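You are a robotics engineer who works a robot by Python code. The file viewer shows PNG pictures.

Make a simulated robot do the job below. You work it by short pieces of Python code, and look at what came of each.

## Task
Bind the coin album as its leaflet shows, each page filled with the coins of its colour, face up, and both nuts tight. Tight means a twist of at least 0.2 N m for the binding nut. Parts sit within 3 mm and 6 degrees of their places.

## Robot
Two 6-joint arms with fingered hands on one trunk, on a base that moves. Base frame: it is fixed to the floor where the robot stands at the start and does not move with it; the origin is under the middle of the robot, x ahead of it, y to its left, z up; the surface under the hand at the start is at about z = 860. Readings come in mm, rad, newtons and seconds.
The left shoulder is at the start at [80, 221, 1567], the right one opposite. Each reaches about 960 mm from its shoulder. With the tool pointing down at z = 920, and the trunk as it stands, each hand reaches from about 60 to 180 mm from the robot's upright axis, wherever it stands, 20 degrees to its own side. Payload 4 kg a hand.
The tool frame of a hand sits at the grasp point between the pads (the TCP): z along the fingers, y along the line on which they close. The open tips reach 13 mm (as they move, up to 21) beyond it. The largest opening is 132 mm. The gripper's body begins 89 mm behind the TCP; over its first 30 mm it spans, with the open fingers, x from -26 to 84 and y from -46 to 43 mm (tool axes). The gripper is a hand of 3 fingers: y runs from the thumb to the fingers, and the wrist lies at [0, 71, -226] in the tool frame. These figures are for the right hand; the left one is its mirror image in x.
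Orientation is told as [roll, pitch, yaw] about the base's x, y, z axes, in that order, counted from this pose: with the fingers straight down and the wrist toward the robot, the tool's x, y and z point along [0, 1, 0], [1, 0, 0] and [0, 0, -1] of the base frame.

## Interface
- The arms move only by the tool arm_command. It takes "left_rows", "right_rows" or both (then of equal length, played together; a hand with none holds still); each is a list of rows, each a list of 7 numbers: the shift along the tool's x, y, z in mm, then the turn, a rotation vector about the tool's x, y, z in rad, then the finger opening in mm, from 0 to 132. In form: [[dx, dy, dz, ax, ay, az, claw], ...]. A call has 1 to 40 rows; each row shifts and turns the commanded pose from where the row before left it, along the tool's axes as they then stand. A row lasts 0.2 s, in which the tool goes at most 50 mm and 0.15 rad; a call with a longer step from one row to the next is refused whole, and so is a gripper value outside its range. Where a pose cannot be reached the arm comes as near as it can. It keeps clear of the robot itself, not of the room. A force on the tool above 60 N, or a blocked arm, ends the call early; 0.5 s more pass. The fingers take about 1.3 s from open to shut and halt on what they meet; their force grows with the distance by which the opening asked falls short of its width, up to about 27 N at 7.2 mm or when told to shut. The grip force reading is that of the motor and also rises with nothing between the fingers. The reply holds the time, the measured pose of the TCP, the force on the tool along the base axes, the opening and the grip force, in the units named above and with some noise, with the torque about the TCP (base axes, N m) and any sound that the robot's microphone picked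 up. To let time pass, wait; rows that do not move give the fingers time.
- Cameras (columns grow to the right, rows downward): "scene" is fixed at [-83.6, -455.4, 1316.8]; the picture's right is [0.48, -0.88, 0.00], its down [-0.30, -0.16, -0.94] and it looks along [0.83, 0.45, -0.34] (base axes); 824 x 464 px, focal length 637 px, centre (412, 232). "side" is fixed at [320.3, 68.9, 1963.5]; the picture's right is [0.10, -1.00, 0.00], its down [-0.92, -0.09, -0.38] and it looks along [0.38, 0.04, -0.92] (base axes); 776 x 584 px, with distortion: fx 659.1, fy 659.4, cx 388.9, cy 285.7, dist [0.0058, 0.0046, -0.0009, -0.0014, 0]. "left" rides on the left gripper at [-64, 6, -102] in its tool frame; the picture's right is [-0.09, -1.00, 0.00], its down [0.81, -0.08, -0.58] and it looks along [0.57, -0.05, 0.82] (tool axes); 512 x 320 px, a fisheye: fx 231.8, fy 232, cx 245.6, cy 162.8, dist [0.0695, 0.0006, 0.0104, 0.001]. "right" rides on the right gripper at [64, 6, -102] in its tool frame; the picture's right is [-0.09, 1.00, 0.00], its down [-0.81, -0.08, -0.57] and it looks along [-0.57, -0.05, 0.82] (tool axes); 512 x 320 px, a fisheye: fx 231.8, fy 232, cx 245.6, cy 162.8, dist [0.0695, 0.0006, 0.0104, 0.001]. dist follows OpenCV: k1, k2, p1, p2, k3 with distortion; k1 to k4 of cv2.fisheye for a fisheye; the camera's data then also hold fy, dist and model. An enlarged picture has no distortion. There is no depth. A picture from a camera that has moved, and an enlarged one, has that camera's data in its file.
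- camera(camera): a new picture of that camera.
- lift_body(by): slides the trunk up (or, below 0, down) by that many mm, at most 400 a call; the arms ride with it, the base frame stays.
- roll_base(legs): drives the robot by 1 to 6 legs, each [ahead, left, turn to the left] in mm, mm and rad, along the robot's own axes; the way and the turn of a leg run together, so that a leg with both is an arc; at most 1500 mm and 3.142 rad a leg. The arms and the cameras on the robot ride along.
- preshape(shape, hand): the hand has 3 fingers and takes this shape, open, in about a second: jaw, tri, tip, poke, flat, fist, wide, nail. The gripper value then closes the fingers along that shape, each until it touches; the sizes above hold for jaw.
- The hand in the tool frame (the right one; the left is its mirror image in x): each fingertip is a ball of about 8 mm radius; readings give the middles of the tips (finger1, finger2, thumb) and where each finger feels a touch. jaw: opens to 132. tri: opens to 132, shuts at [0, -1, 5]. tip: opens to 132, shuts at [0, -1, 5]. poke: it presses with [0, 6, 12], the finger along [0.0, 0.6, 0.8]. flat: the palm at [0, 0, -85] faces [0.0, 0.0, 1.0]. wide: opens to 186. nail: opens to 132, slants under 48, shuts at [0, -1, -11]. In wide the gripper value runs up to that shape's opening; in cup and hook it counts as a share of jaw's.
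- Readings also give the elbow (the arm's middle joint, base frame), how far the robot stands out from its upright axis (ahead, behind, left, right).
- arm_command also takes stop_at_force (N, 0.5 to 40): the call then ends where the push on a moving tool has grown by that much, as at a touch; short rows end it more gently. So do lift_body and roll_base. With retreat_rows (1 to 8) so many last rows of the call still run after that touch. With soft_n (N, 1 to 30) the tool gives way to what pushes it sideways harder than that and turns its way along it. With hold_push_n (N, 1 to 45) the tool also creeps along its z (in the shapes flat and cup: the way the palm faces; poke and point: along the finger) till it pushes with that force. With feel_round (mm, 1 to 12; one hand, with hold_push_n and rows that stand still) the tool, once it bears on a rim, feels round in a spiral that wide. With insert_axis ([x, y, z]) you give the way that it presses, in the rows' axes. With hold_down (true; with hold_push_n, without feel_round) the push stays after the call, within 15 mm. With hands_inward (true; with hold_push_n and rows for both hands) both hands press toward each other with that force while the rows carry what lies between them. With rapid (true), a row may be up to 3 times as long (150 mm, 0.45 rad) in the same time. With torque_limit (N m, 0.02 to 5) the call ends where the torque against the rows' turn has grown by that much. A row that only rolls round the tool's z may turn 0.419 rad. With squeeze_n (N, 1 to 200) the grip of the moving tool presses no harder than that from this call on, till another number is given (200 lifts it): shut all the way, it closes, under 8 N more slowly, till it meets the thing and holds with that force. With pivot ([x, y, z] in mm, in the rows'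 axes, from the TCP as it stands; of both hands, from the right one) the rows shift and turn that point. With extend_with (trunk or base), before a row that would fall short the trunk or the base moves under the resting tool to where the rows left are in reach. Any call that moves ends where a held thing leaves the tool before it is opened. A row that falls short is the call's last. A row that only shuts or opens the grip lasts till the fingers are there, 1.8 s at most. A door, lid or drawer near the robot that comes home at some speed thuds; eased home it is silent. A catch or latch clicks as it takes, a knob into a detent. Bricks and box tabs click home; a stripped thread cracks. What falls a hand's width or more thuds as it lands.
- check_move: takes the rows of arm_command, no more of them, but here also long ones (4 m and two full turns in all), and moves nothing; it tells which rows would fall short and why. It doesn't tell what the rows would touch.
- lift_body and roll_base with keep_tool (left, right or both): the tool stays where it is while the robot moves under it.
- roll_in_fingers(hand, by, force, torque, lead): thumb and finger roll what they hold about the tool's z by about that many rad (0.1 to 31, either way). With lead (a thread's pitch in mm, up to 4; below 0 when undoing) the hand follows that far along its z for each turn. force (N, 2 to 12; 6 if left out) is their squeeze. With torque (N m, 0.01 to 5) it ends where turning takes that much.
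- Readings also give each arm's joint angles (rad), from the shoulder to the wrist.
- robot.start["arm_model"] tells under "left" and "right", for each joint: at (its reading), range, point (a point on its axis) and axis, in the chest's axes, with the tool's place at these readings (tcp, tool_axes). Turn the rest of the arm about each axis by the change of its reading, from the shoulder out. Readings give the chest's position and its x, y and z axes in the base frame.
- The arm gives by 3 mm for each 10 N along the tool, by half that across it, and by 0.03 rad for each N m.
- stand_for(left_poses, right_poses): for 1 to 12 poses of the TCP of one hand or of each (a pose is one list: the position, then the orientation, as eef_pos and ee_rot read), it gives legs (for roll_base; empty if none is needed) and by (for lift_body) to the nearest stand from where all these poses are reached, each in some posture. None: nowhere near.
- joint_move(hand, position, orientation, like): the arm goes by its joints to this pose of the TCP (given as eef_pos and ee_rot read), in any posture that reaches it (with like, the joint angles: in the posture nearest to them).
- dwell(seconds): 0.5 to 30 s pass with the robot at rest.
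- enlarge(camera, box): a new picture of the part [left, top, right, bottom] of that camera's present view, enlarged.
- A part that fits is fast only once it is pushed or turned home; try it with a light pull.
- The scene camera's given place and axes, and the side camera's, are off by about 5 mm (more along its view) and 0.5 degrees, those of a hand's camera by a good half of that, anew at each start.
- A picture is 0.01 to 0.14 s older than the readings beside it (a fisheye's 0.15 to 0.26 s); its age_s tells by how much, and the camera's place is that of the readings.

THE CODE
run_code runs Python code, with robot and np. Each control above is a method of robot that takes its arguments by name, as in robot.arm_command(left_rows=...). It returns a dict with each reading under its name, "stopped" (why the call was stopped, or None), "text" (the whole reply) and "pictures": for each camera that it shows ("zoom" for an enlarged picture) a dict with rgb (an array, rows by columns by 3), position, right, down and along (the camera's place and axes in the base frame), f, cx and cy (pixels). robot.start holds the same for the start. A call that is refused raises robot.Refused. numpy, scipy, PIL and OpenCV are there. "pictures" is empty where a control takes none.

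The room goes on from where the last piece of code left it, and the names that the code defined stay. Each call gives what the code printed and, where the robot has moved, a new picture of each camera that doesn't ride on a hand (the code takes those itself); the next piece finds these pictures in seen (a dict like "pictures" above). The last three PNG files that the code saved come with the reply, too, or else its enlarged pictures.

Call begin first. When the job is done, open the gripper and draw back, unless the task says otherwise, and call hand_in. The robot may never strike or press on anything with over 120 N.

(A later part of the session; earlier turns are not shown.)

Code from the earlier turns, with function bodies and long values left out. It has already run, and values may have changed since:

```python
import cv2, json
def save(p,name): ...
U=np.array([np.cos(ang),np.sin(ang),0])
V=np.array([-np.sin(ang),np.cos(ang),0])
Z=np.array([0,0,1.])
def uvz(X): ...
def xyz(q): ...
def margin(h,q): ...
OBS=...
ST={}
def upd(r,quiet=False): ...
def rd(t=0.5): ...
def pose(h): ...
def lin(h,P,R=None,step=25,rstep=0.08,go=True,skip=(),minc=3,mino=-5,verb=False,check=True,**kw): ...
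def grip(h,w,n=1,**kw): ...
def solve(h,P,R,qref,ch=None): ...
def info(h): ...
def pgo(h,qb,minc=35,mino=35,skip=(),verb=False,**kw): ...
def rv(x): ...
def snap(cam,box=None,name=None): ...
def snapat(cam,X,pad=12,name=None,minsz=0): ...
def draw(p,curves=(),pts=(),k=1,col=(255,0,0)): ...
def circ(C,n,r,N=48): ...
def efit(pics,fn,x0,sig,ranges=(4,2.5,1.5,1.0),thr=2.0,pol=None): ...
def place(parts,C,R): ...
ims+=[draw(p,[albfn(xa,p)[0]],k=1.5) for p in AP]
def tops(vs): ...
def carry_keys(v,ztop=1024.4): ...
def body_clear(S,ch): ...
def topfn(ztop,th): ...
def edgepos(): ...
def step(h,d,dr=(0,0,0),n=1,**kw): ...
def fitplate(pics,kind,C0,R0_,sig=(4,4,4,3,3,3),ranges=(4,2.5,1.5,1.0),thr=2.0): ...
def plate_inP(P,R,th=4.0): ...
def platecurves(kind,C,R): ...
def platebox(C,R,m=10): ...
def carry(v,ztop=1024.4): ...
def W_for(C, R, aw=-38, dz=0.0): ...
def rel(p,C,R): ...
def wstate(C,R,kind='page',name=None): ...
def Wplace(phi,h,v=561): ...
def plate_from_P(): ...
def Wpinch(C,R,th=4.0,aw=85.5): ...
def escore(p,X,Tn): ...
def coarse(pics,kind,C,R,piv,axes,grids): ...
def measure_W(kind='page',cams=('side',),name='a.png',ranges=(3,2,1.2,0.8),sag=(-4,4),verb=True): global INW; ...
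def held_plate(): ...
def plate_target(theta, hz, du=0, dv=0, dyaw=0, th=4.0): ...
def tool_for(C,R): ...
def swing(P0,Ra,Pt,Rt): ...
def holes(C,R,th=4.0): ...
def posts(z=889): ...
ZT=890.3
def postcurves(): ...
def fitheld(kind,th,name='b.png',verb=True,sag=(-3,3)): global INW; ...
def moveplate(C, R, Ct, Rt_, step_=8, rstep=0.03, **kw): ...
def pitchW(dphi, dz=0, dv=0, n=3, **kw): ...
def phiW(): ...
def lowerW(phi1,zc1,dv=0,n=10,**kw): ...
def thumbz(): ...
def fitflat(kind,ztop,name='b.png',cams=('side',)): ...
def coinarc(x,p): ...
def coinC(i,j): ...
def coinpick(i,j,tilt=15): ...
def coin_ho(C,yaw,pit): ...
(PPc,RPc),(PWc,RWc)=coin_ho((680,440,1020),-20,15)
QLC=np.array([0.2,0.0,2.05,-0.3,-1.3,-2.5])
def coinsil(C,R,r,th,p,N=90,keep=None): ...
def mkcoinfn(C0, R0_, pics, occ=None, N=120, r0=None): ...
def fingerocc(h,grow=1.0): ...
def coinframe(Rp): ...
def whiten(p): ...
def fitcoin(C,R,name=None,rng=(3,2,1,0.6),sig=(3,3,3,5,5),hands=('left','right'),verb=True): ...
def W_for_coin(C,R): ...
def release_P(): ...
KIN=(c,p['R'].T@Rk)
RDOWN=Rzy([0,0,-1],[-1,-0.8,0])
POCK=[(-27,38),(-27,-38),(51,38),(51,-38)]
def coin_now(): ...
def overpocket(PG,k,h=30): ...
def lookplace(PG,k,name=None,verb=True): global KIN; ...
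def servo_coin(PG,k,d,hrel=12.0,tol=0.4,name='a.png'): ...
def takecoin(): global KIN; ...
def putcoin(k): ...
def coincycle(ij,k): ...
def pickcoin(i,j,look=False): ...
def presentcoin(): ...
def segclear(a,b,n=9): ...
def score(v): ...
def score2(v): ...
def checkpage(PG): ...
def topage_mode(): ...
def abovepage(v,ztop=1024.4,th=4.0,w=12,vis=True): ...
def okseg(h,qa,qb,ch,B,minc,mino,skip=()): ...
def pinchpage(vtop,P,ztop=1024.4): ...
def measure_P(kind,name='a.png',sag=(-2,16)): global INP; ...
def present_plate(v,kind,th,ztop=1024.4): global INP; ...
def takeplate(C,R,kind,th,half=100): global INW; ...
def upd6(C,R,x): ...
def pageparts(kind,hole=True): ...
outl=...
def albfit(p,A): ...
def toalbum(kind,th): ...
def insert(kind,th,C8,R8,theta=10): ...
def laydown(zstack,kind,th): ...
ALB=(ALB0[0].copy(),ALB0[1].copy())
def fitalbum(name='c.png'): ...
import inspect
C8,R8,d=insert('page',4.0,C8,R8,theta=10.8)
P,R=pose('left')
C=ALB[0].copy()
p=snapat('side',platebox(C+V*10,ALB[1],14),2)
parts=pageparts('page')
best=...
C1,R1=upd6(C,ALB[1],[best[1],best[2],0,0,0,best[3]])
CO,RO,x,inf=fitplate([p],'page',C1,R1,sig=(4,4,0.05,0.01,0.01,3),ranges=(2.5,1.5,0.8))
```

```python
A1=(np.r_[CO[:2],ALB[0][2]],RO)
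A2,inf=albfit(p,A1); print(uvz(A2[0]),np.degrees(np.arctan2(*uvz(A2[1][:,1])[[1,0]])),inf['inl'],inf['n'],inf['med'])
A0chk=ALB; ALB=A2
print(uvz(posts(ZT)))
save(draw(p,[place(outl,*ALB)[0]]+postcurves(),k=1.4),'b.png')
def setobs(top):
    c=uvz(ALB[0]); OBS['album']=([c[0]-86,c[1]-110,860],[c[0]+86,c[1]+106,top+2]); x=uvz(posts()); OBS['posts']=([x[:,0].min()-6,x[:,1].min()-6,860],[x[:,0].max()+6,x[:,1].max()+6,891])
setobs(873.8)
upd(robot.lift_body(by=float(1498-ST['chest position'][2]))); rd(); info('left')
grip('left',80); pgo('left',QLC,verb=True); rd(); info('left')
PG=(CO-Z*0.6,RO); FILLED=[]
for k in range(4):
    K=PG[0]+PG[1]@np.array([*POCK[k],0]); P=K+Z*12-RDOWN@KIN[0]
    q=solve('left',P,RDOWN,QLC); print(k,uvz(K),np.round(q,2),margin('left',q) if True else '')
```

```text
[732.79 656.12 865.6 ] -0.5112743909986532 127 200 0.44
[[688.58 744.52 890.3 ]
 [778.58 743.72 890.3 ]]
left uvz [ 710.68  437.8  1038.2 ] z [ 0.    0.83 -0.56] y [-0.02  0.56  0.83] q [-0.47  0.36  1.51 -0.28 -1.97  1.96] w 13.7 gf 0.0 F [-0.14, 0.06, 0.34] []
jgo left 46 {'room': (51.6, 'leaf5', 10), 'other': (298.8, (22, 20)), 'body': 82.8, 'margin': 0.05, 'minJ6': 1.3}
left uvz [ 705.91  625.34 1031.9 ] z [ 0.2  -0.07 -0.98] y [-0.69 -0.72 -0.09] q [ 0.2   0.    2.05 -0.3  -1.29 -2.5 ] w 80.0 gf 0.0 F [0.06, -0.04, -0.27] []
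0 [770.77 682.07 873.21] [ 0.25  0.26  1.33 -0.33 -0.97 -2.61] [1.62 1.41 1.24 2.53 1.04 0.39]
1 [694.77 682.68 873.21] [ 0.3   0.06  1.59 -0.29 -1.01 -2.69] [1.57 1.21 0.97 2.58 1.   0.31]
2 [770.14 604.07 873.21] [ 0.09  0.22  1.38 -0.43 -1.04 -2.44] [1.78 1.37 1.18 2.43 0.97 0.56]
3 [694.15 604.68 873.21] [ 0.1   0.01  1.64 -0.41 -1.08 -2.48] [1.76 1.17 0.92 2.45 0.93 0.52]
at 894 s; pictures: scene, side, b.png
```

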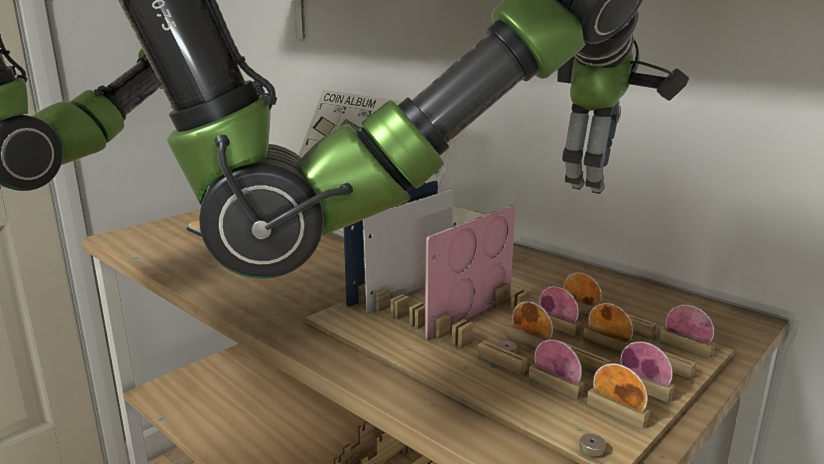

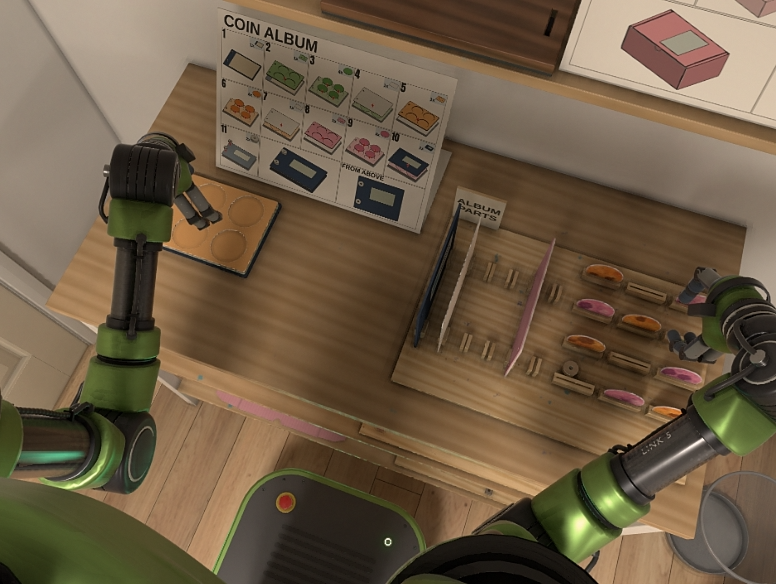

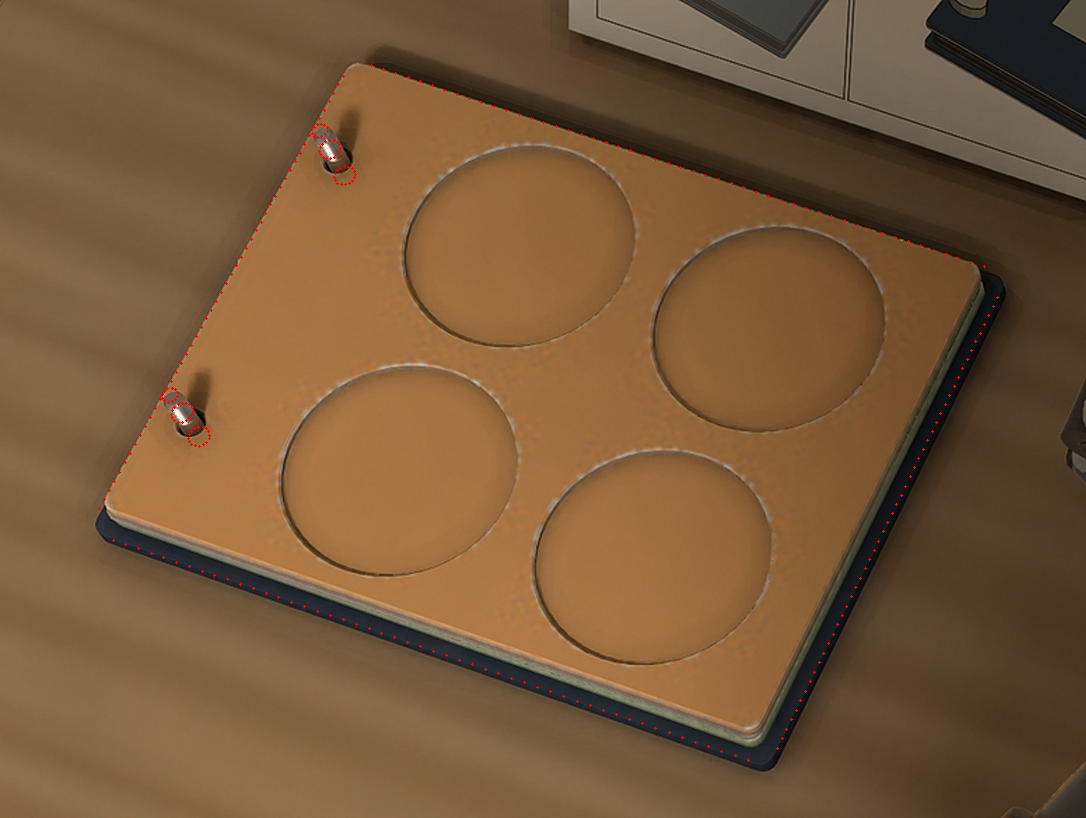

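```python
ALB=(np.r_[(CO-V*0.7)[:2],865.6],RO); setobs(873.8)
pickcoin(0,2); presentcoin()
grip('left',78)
qw=solve('left',PWc-45*RWc[:,2],RWc,[-0.2,0,2.2,-0.2,-1.5,-2.55]); pgo('left',qw,mino=15,step=45); rd()
P,R=pose('right'); Q=R@rv([0.05,0,0]); C=P+R@np.array([0,-1.0,21]); Rk=coinframe(Q)
Ck,Rk,c,inf,p=fitcoin(C,Rk,rng=(4,3,2,1,0.6),name='a.png')
```

```text
P at [-0.46 -1.22 -0.13] [[11.5, 1.9, 4.8], [-12.2, 3.0, 3.8], [0.0, 1.4, 4.3]]
  coin in W [-0.25 -1.69 41.94] tilt [-0.8  1.4] 86 88 0.3
at 915 s; pictures: scene, side, a.png
```

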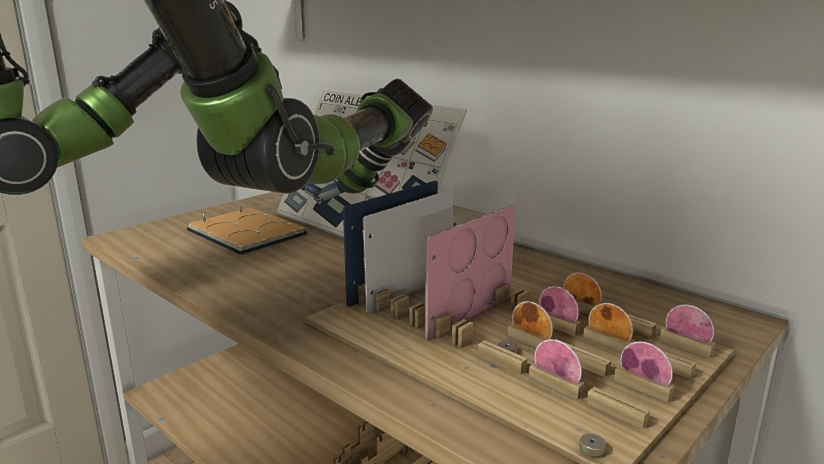

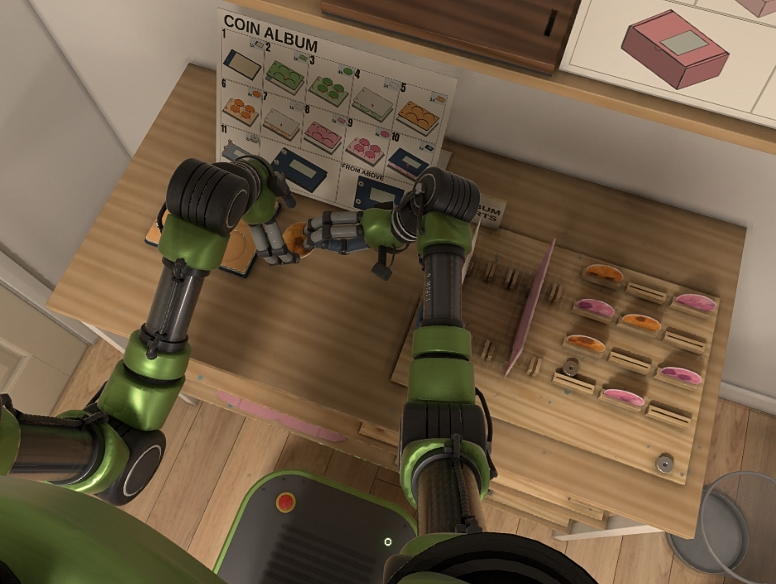

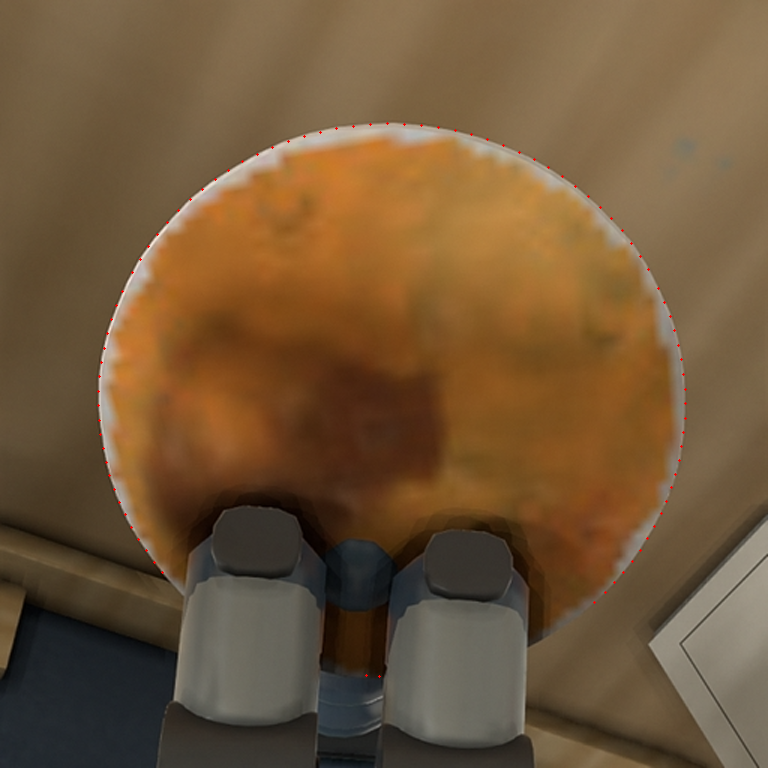

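```python
takecoin(); overpocket(PG,0); d,PG2,Ck,Rk=lookplace(PG,0,'a.png'); print(uvz(PG2[0]))
```

```text
coin in W [-1.04 -3.51 42.5 ] tilt [-0.6  1.4] 86 88 0.3
  coin in W [-0.84 -0.9  14.4 ] tilt [-0.4  0.3] 80 90 0.32
  coin in W [-0.55 -0.04  5.4 ] tilt [-0.2  0. ] 78 90 0.35
  coin in W [0.23 0.64 4.07] tilt [-0.2  0.1] 76 90 0.35
  W touch [[-9.7, 31.0, 4.8], [10.2, 31.6, 4.4], [0.4, -31.5, 4.9]] 57.6 4.3
  coin in W [0.44 0.92 4.76] tilt [-0.9 -0.9] 91 105 0.31
  pocket-coin [ -1.46  -0.01 -30.25] coin in W [0.4  1.06 4.72] inl 98 99 194 0.24 page dx [-0.01 -0.42  0.42]
[732.14 655.39 873.63]
at 932 s; pictures: scene, side, a.png
```

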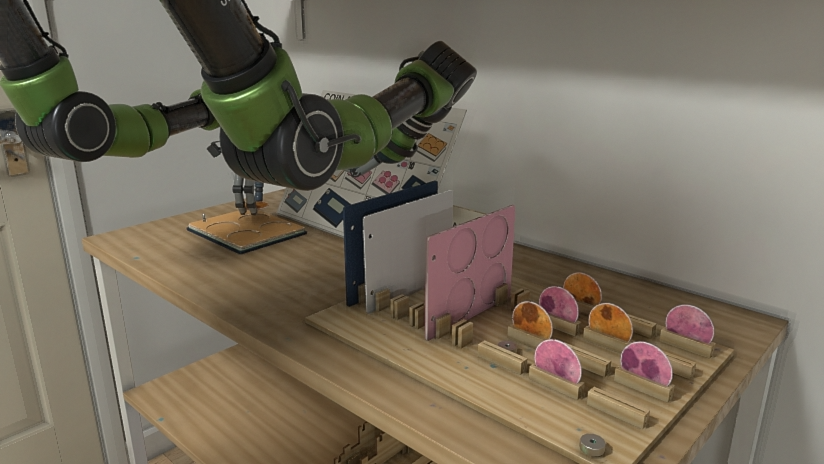

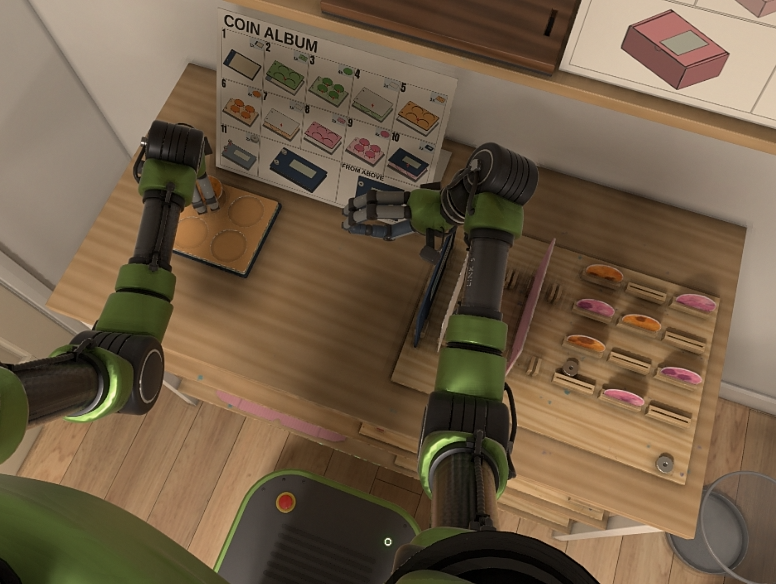

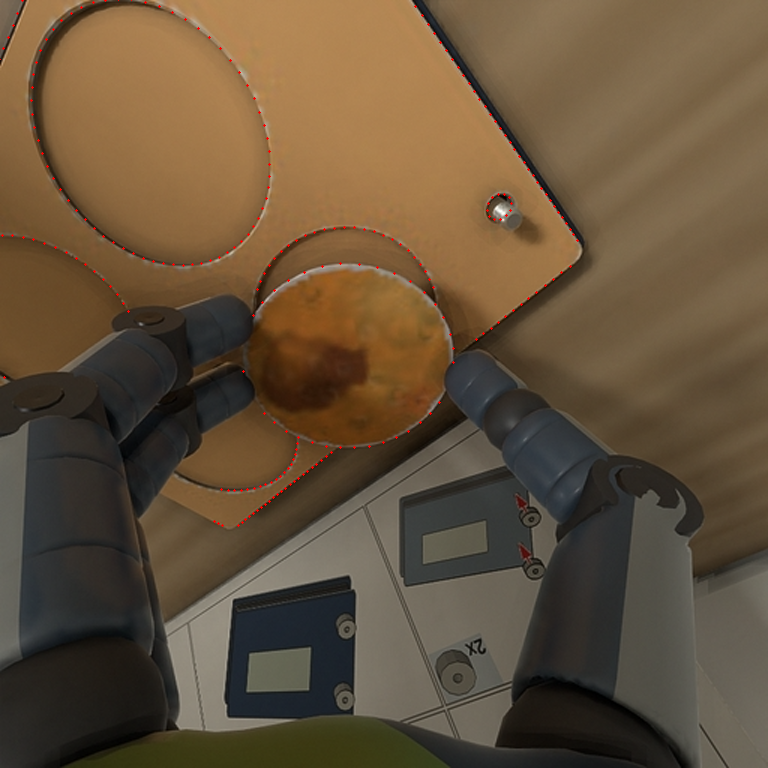

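```python
PG=(CO-Z*0.3,RO)
d,ok=servo_coin(PG,0,d); print(ok); assert ok
grip('left',68,n=2); rd(); FILLED.append(0)
step('left',Z*35,n=3); rd(); p=snap('left',[150,20,350,220]); save(p['rgb'],'b.png')
P,R=pose('left'); lin('left',P+Z*70,skip=('album','posts'))
```

```text
pocket-coin [  0.55  -0.48 -14.77] coin in W [0.37 1.04 4.67] inl 97 98 184 0.2 page dx [ 0.36 -0.31  0.43]
  pocket-coin [ -0.55   0.49 -12.28] coin in W [0.43 1.03 4.78] inl 97 98 180 0.21 page dx [ 0.3  -0.44 -0.32]
  pocket-coin [ -0.15  -0.05 -11.97] coin in W [0.53 1.   5.03] inl 98 99 179 0.19 page dx [-0.07  0.17 -0.17]
True
at 941 s; pictures: scene, side, a.png, b.png
```

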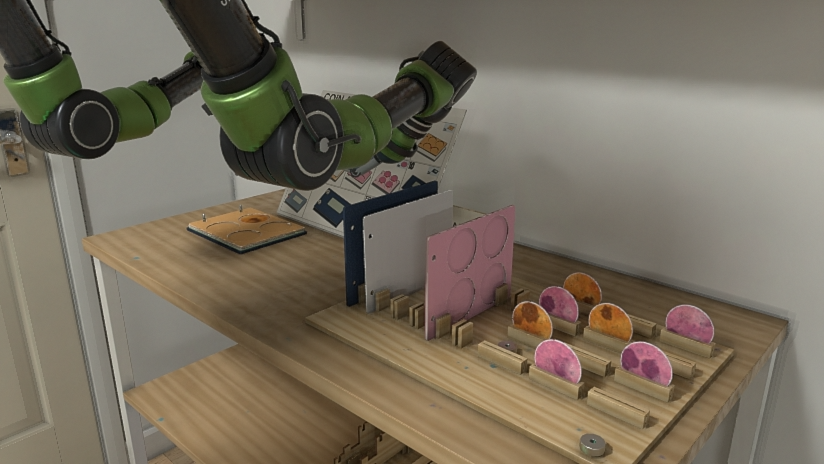

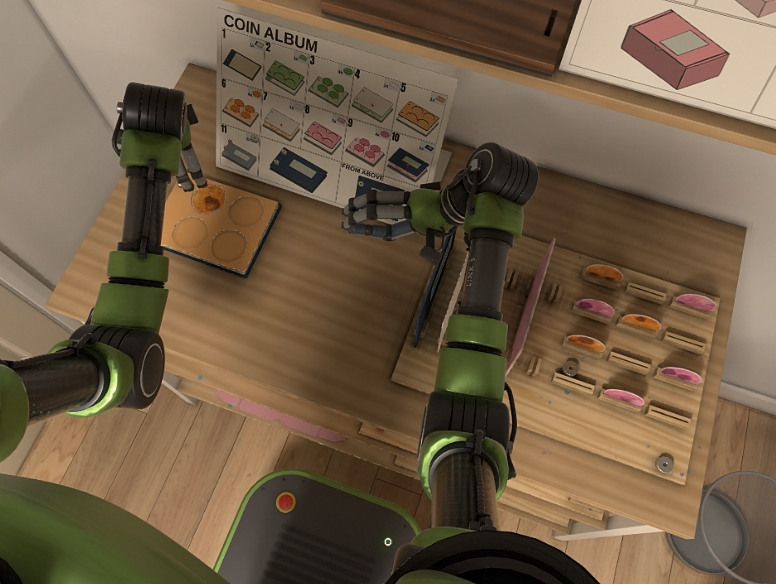

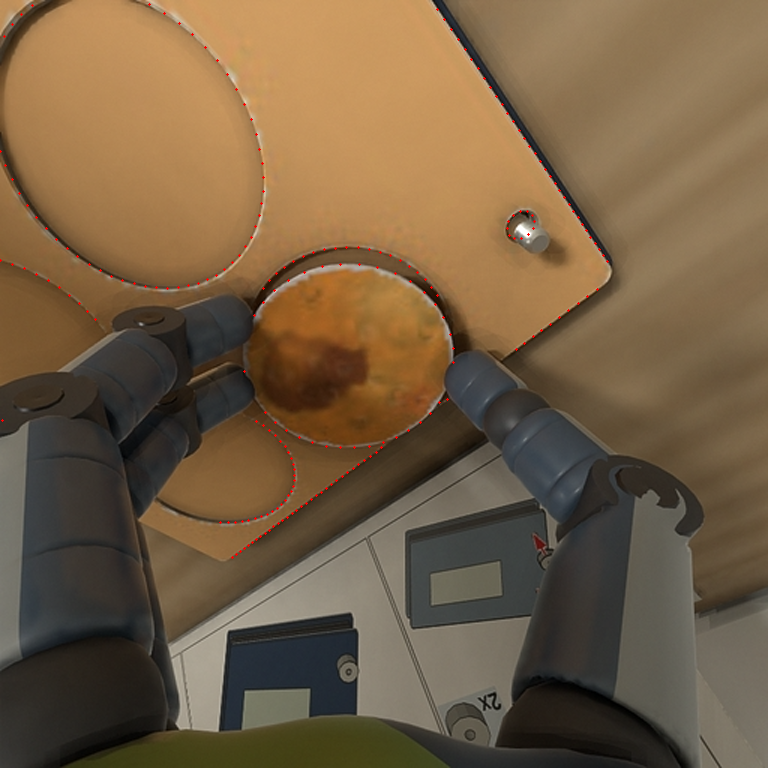

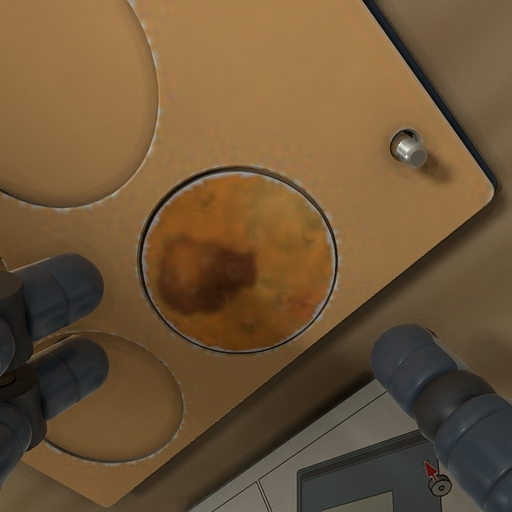

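```python
im=coincycle((1,0),1); save(im,'b.png')
```

```text
P at [ 0.2  -0.59  0.97] [[11.5, 2.4, 5.2], [-11.6, 2.3, 4.3], [0.4, -0.4, 3.1]]
  coin in W [ 2.34 -0.45 52.07] tilt [-2.4 -1.1] 88 91 0.24
  coin in W [ 0.15  0.57 15.46] tilt [-0.1 -0.1] 88 90 0.26
  coin in W [-0.32  0.63  4.05] tilt [-0.2 -0.1] 85 90 0.27
  W touch [[-10.0, 31.3, 4.9], [10.1, 30.5, 4.8], [1.2, -31.3, 4.2]] 58.4 4.2
  coin in W [-0.18  1.07  3.81] tilt [ 1.1 -0.3] 97 109 0.29
  pocket-coin [ -0.22   1.42 -29.3 ] coin in W [-0.24  1.24  3.44] inl 97 98 284 0.08 page dx [-0.46 -0.25 -0.04]
  pocket-coin [  0.     1.07 -15.06] coin in W [-0.24  1.23  3.48] inl 95 98 283 0.11 page dx [-0.02 -0.06  0.8 ]
  pocket-coin [ -0.49  -0.24 -11.74] coin in W [-0.2   1.23  3.52] inl 96 97 280 0.09 page dx [-0.44 -0.47  0.96]
  pocket-coin [ -0.48  -0.2  -11.78] coin in W [-0.19  1.23  3.54] inl 96 97 279 0.09 page dx [-0.44 -0.5   0.88]
  pocket-coin [  0.62  -0.07 -11.63] coin in W [-0.12  1.21  3.71] inl 97 98 273 0.11 page dx [ 0.36 -0.21  1.01]
  pocket-coin [ -0.38  -0.16 -11.82] coin in W [-0.11  1.21  3.71] inl 97 99 280 0.1 page dx [-0.72 -0.46  1.11]
  pocket-coin [ -0.34  -0.19 -11.77] coin in W [-0.12  1.22  3.69] inl 97 99 280 0.1 page dx [-0.74 -0.45  1.12]
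done (1, 0) 1 66.98838400840759
at 992 s; pictures: scene, side, a.png, b.png
```

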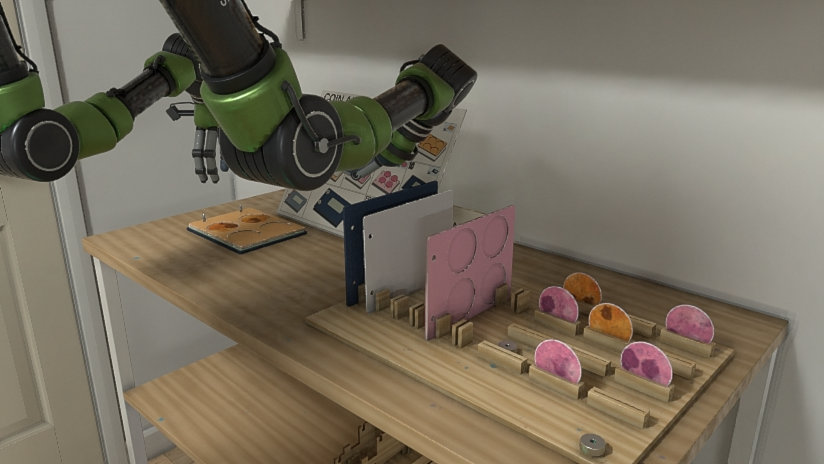

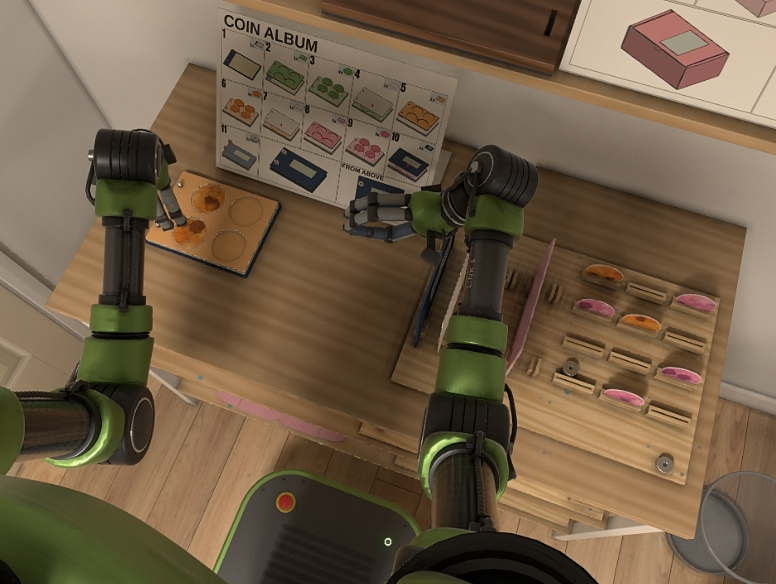

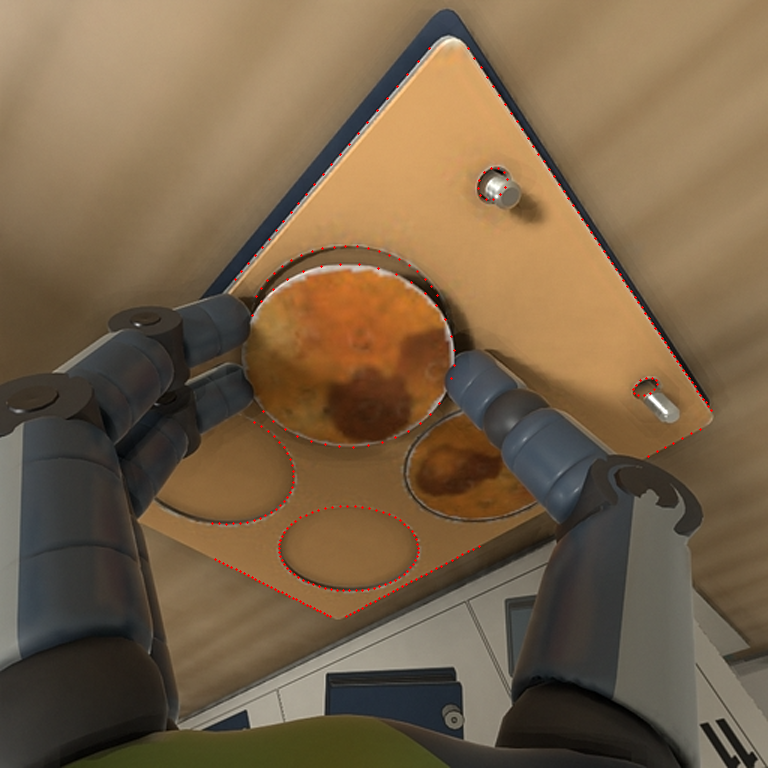

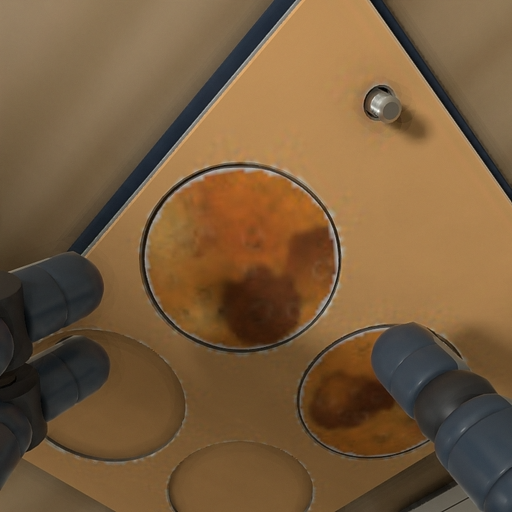

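```python
im=coincycle((2,1),2); save(im,'b.png')
```

```text
P at [-0.86 -1.38  0.27] [[12.1, 2.5, 5.3], [-11.8, 2.0, 5.0], [-1.1, -1.2, 3.3]]
  coin in W [ 0.48 -0.68 47.67] tilt [-2.9  0.3] 83 90 0.29
  coin in W [-1.42  1.4  15.15] tilt [-0.1 -0.2] 80 90 0.29
  coin in W [-0.52  0.47  4.47] tilt [ 0.  -0.5] 68 90 0.37
  W touch [[-8.2, 30.9, 5.7], [9.7, 31.1, 5.6], [-0.5, -30.4, 5.4]] 58.1 4.1
  coin in W [-0.24  0.82  4.63] tilt [-0.1 -1.1] 94 108 0.26
  pocket-coin [  0.76   0.28 -29.12] coin in W [-0.42  0.99  4.43] inl 94 101 131 0.14 page dx [ 1.01 -0.77 -0.02]
  pocket-coin [ -0.17  -0.26 -14.23] coin in W [-0.47  1.01  4.32] inl 99 101 126 0.17 page dx [ 0.28 -0.23 -0.43]
  pocket-coin [ -0.56   0.11 -12.09] coin in W [-0.39  0.98  4.48] inl 99 101 122 0.19 page dx [ 0.16 -0.33  0.16]
  pocket-coin [  0.59   0.49 -11.89] coin in W [-0.3   0.96  4.68] inl 98 100 129 0.17 page dx [-0.03  0.06 -0.1 ]
  pocket-coin [ -0.39  -0.08 -12.2 ] coin in W [-0.36  0.98  4.56] inl 98 100 123 0.18 page dx [0.62 0.03 0.5 ]
done (2, 1) 2 64.44628620147705
at 1042 s; pictures: scene, side, a.png, b.png
```

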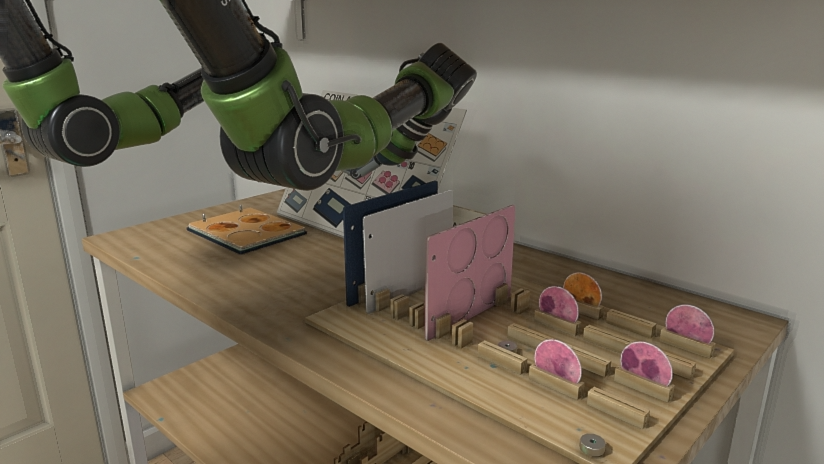

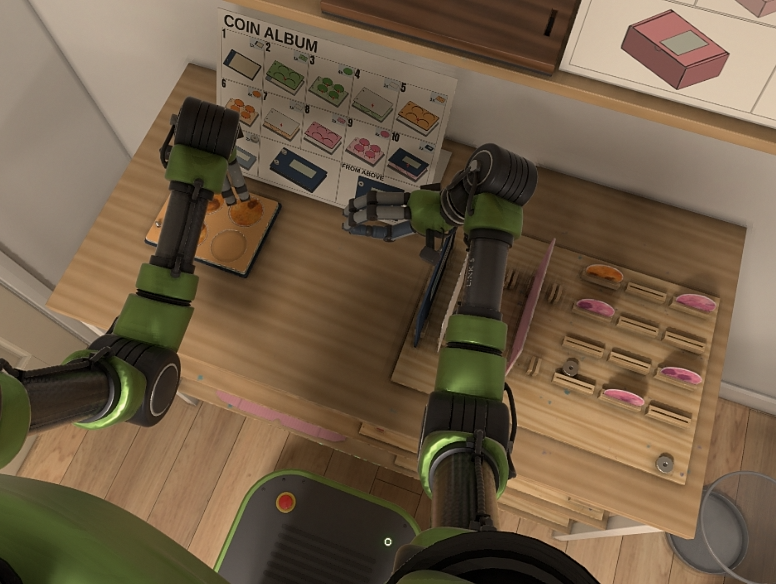

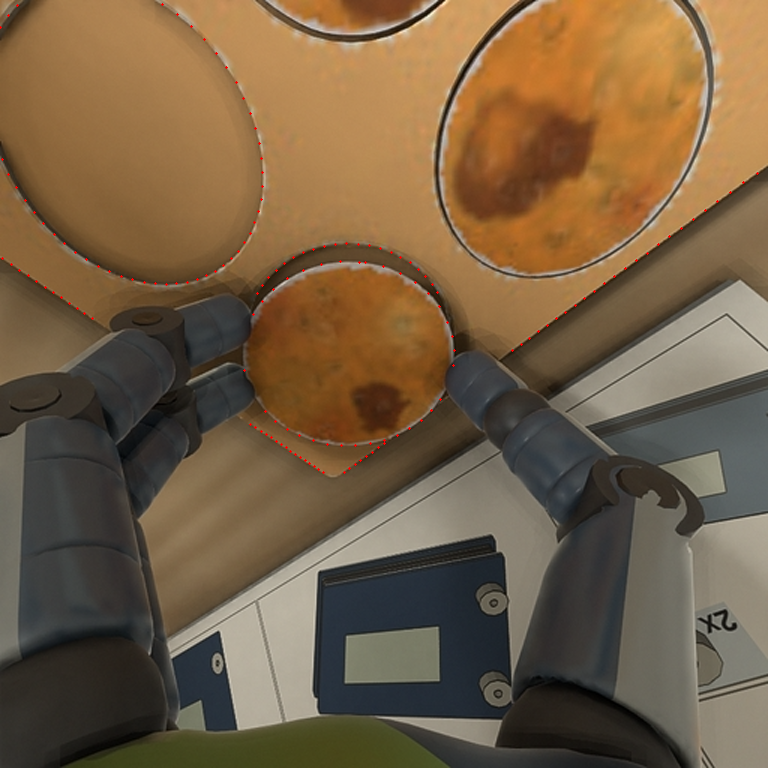

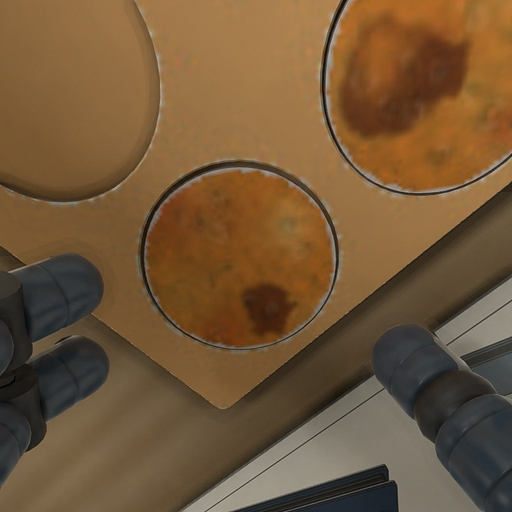

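```python
im=coincycle((3,0),3); save(im,'c.png'); checkpage(PG)
```

```text
P at [0.97 0.91 0.27] [[12.6, 2.0, 5.2], [-11.0, 2.1, 5.5], [0.0, -0.1, 3.5]]
  coin in W [ 0.02 -1.01 46.79] tilt [-2.4 -0.3] 88 90 0.23
  coin in W [-0.6   0.1  15.45] tilt [ 0.1 -0.3] 86 90 0.26
  coin in W [-0.73  0.65  3.91] tilt [ 0.4 -0.5] 78 90 0.24
  coin in W [-0.02  0.56  3.48] tilt [ 0.4 -0.5] 79 89 0.27
  coin in W [0.09 0.36 4.91] tilt [ 0.3 -0.5] 77 89 0.29
  W touch [[-8.2, 31.0, 5.6], [9.7, 31.2, 5.0], [0.0, -31.1, 3.6]] 58.0 4.4
  coin in W [0.11 1.14 4.97] tilt [0.1 0.7] 100 108 0.21
  pocket-coin [ -0.61  -0.79 -30.9 ] coin in W [0.03 1.3  4.76] inl 95 99 110 0.13 page dx [-0.12 -0.13  0.66]
  pocket-coin [  0.74   0.75 -13.95] coin in W [0.05 1.29 4.85] inl 97 99 106 0.12 page dx [-0.4  -0.69  1.39]
  pocket-coin [ -0.42   0.28 -12.22] coin in W [-0.    1.31  4.72] inl 97 99 110 0.11 page dx [-0.34 -0.83  0.35]
  pocket-coin [ -0.34   0.28 -12.21] coin in W [-0.04  1.32  4.63] inl 97 99 105 0.12 page dx [-0.36 -0.78  0.41]
  pocket-coin [ -0.36   0.26 -12.29] coin in W [-0.05  1.32  4.61] inl 98 99 107 0.11 page dx [-0.36 -0.81  0.4 ]
  pocket-coin [  0.02  -0.18 -12.21] coin in W [0.08 1.29 4.91] inl 97 99 106 0.12 page dx [ 0.16 -0.52  1.53]
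done (3, 0) 3 73.10184931755066
at 1093 s; pictures: scene, side, c.png, a.png, b.png
```

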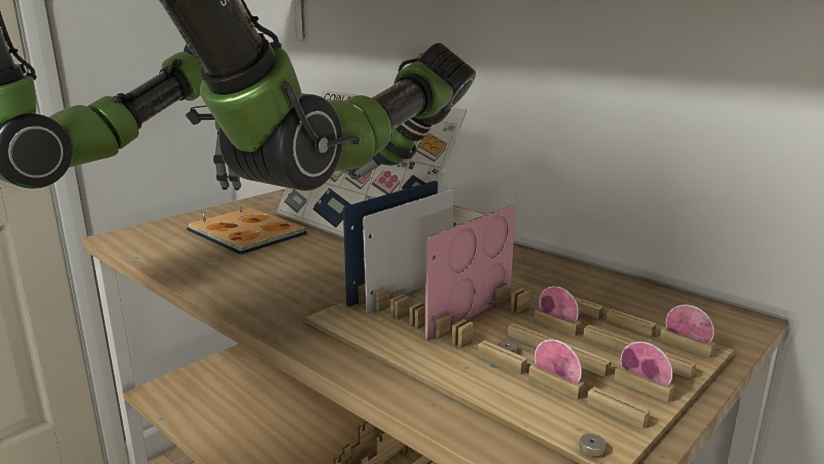

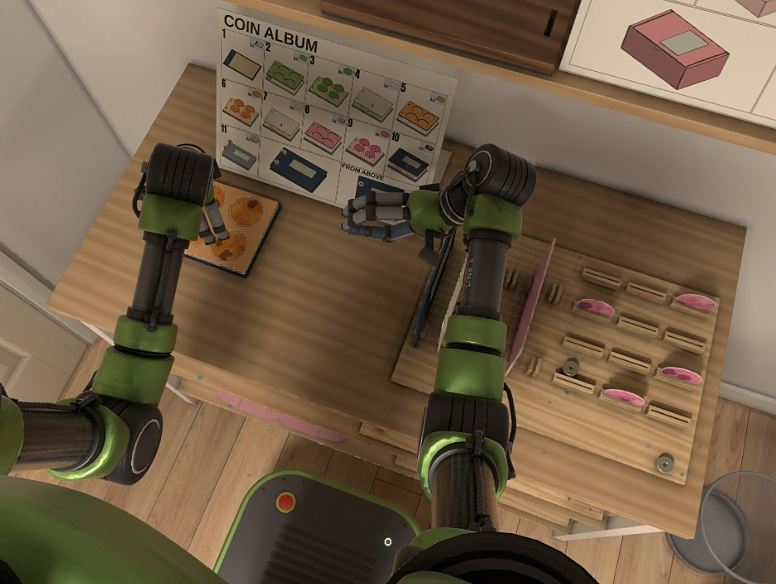

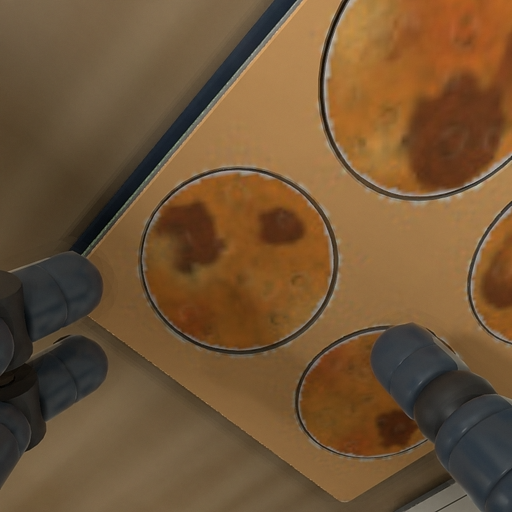

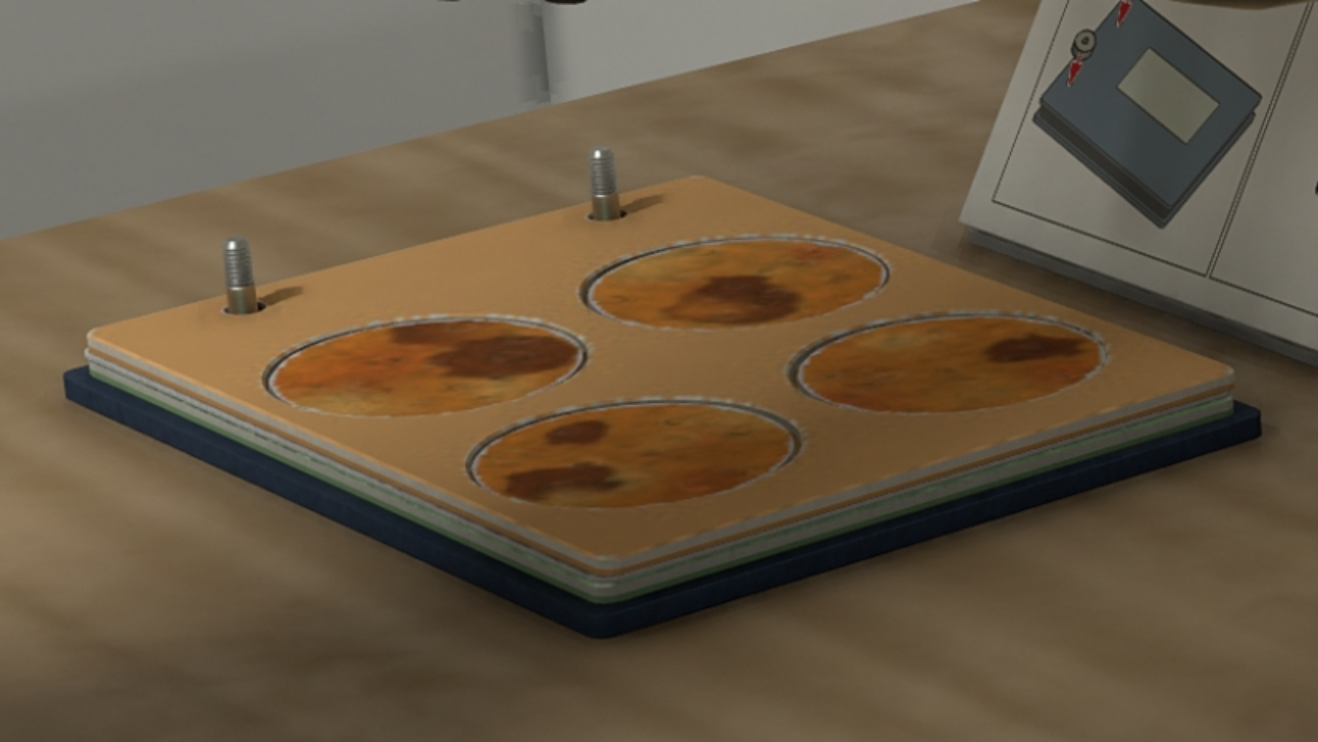

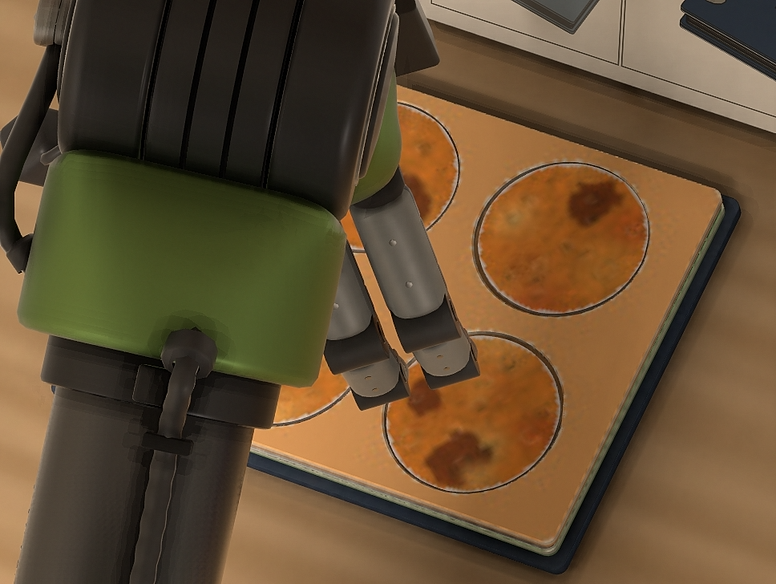

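```python
K=PG[0]+PG[1]@np.array([*POCK[2],0])
a=snapat('scene',circ(K,Z,36),2)['rgb']; b=snapat('side',circ(K,Z,36),2)['rgb']
save(np.vstack([a[:,:776],b[:,:776]]),'a.png')
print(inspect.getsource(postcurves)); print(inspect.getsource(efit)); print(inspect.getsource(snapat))
ims=[]
for cam in ('left','scene'):
  for X in posts(882):
    p=snapat(cam,np.array([X+Z*12,X-Z*12,X+U*8,X-U*8,X+V*8,X-V*8]),1); im=draw(p,postcurves(),k=1); ims.append(cv2.resize(im,None,fx=400/im.shape[0],fy=400/im.shape[0])[:400])
save(np.hstack(ims),'b.png')
```

```text
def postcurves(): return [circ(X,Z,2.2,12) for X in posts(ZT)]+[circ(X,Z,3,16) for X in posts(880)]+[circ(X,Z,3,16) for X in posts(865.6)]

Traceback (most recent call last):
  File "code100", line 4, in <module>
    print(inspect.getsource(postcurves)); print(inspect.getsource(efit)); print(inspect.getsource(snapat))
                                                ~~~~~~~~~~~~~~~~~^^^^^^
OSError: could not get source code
at 1093 s; pictures: a.png
```

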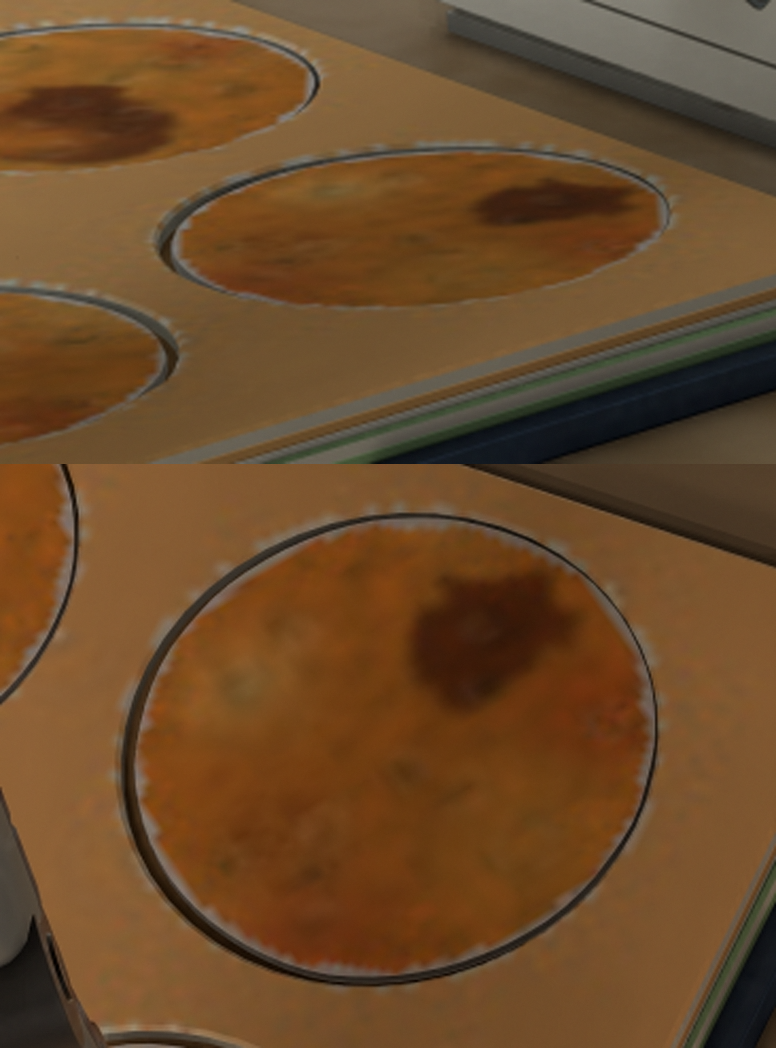

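```python
def postpics(cams=('left','scene'),name='b.png',H=400):
    ims=[];ps=[]
    for cam in cams:
      for X in posts(882):
        p=snapat(cam,np.array([X+Z*12,X-Z*12,X+U*8,X-U*8,X+V*8,X-V*8]),1); ps.append(p)
        im=draw(p,[circ(Y,Z,2.2,12) for Y in posts(ZT)]+[circ(Y,Z,3,16) for Y in posts(880)],k=H/p['rgb'].shape[0])[:H-1]
        w=im.shape[1]; ims.append(im[:,max(0,w//2-H//2):w//2+H//2])
    save(np.hstack(ims),name); return ps
ps1=postpics()
topage_mode(); rd(); info('left')
ps2=postpics(('side',),'c.png')
```

```text
Traceback (most recent call last):
  File "code101", line 5, in postpics
    p=snapat(cam,np.array([X+Z*12,X-Z*12,X+U*8,X-U*8,X+V*8,X-V*8]),1); ps.append(p)
  File "code24", line 26, in snapat
    return snap(cam,[lo[0],lo[1],hi[0],hi[1]],name)
  File "code24", line 12, in snap
    p=dict(zoom(cam,[int(round(b)) for b in box]) if box is not None else shot(cam)); p['cam']=cam
           ~~~~^^^^^^^^^^^^^^^^^^^^^^^^^^^^^^^^^^
  File "code5", line 49, in zoom
    p=robot.enlarge(camera=cam,box=box)['pictures']['zoom']
      ~~~~~~~~~~~~~^^^^^^^^^^^^^^^^^^^^
Refused: -7 is not a number from 0 to 320
at 1093 s; pictures: none, as the robot has not moved
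```

```python
topage_mode(); rd(); info('left')
ps2=postpics(('side','scene'),'c.png')
```

```text
jgo left 36 {'room': (138.5, 'shelf', 1), 'other': (175.3, (5, 10)), 'body': 35.8, 'margin': 0.43, 'minJ6': 0.9}
left uvz [ 684.68  750.36 1096.9 ] z [ 0.78  0.62 -0.08] y [0.07 0.04 1.  ] q [ 0.35 -0.3   1.95 -0.3  -0.9   0.41] w 28.5 gf 0.0 F [-0.01, -0.51, 0.26] []
at 1105 s; pictures: scene, side, c.png
```

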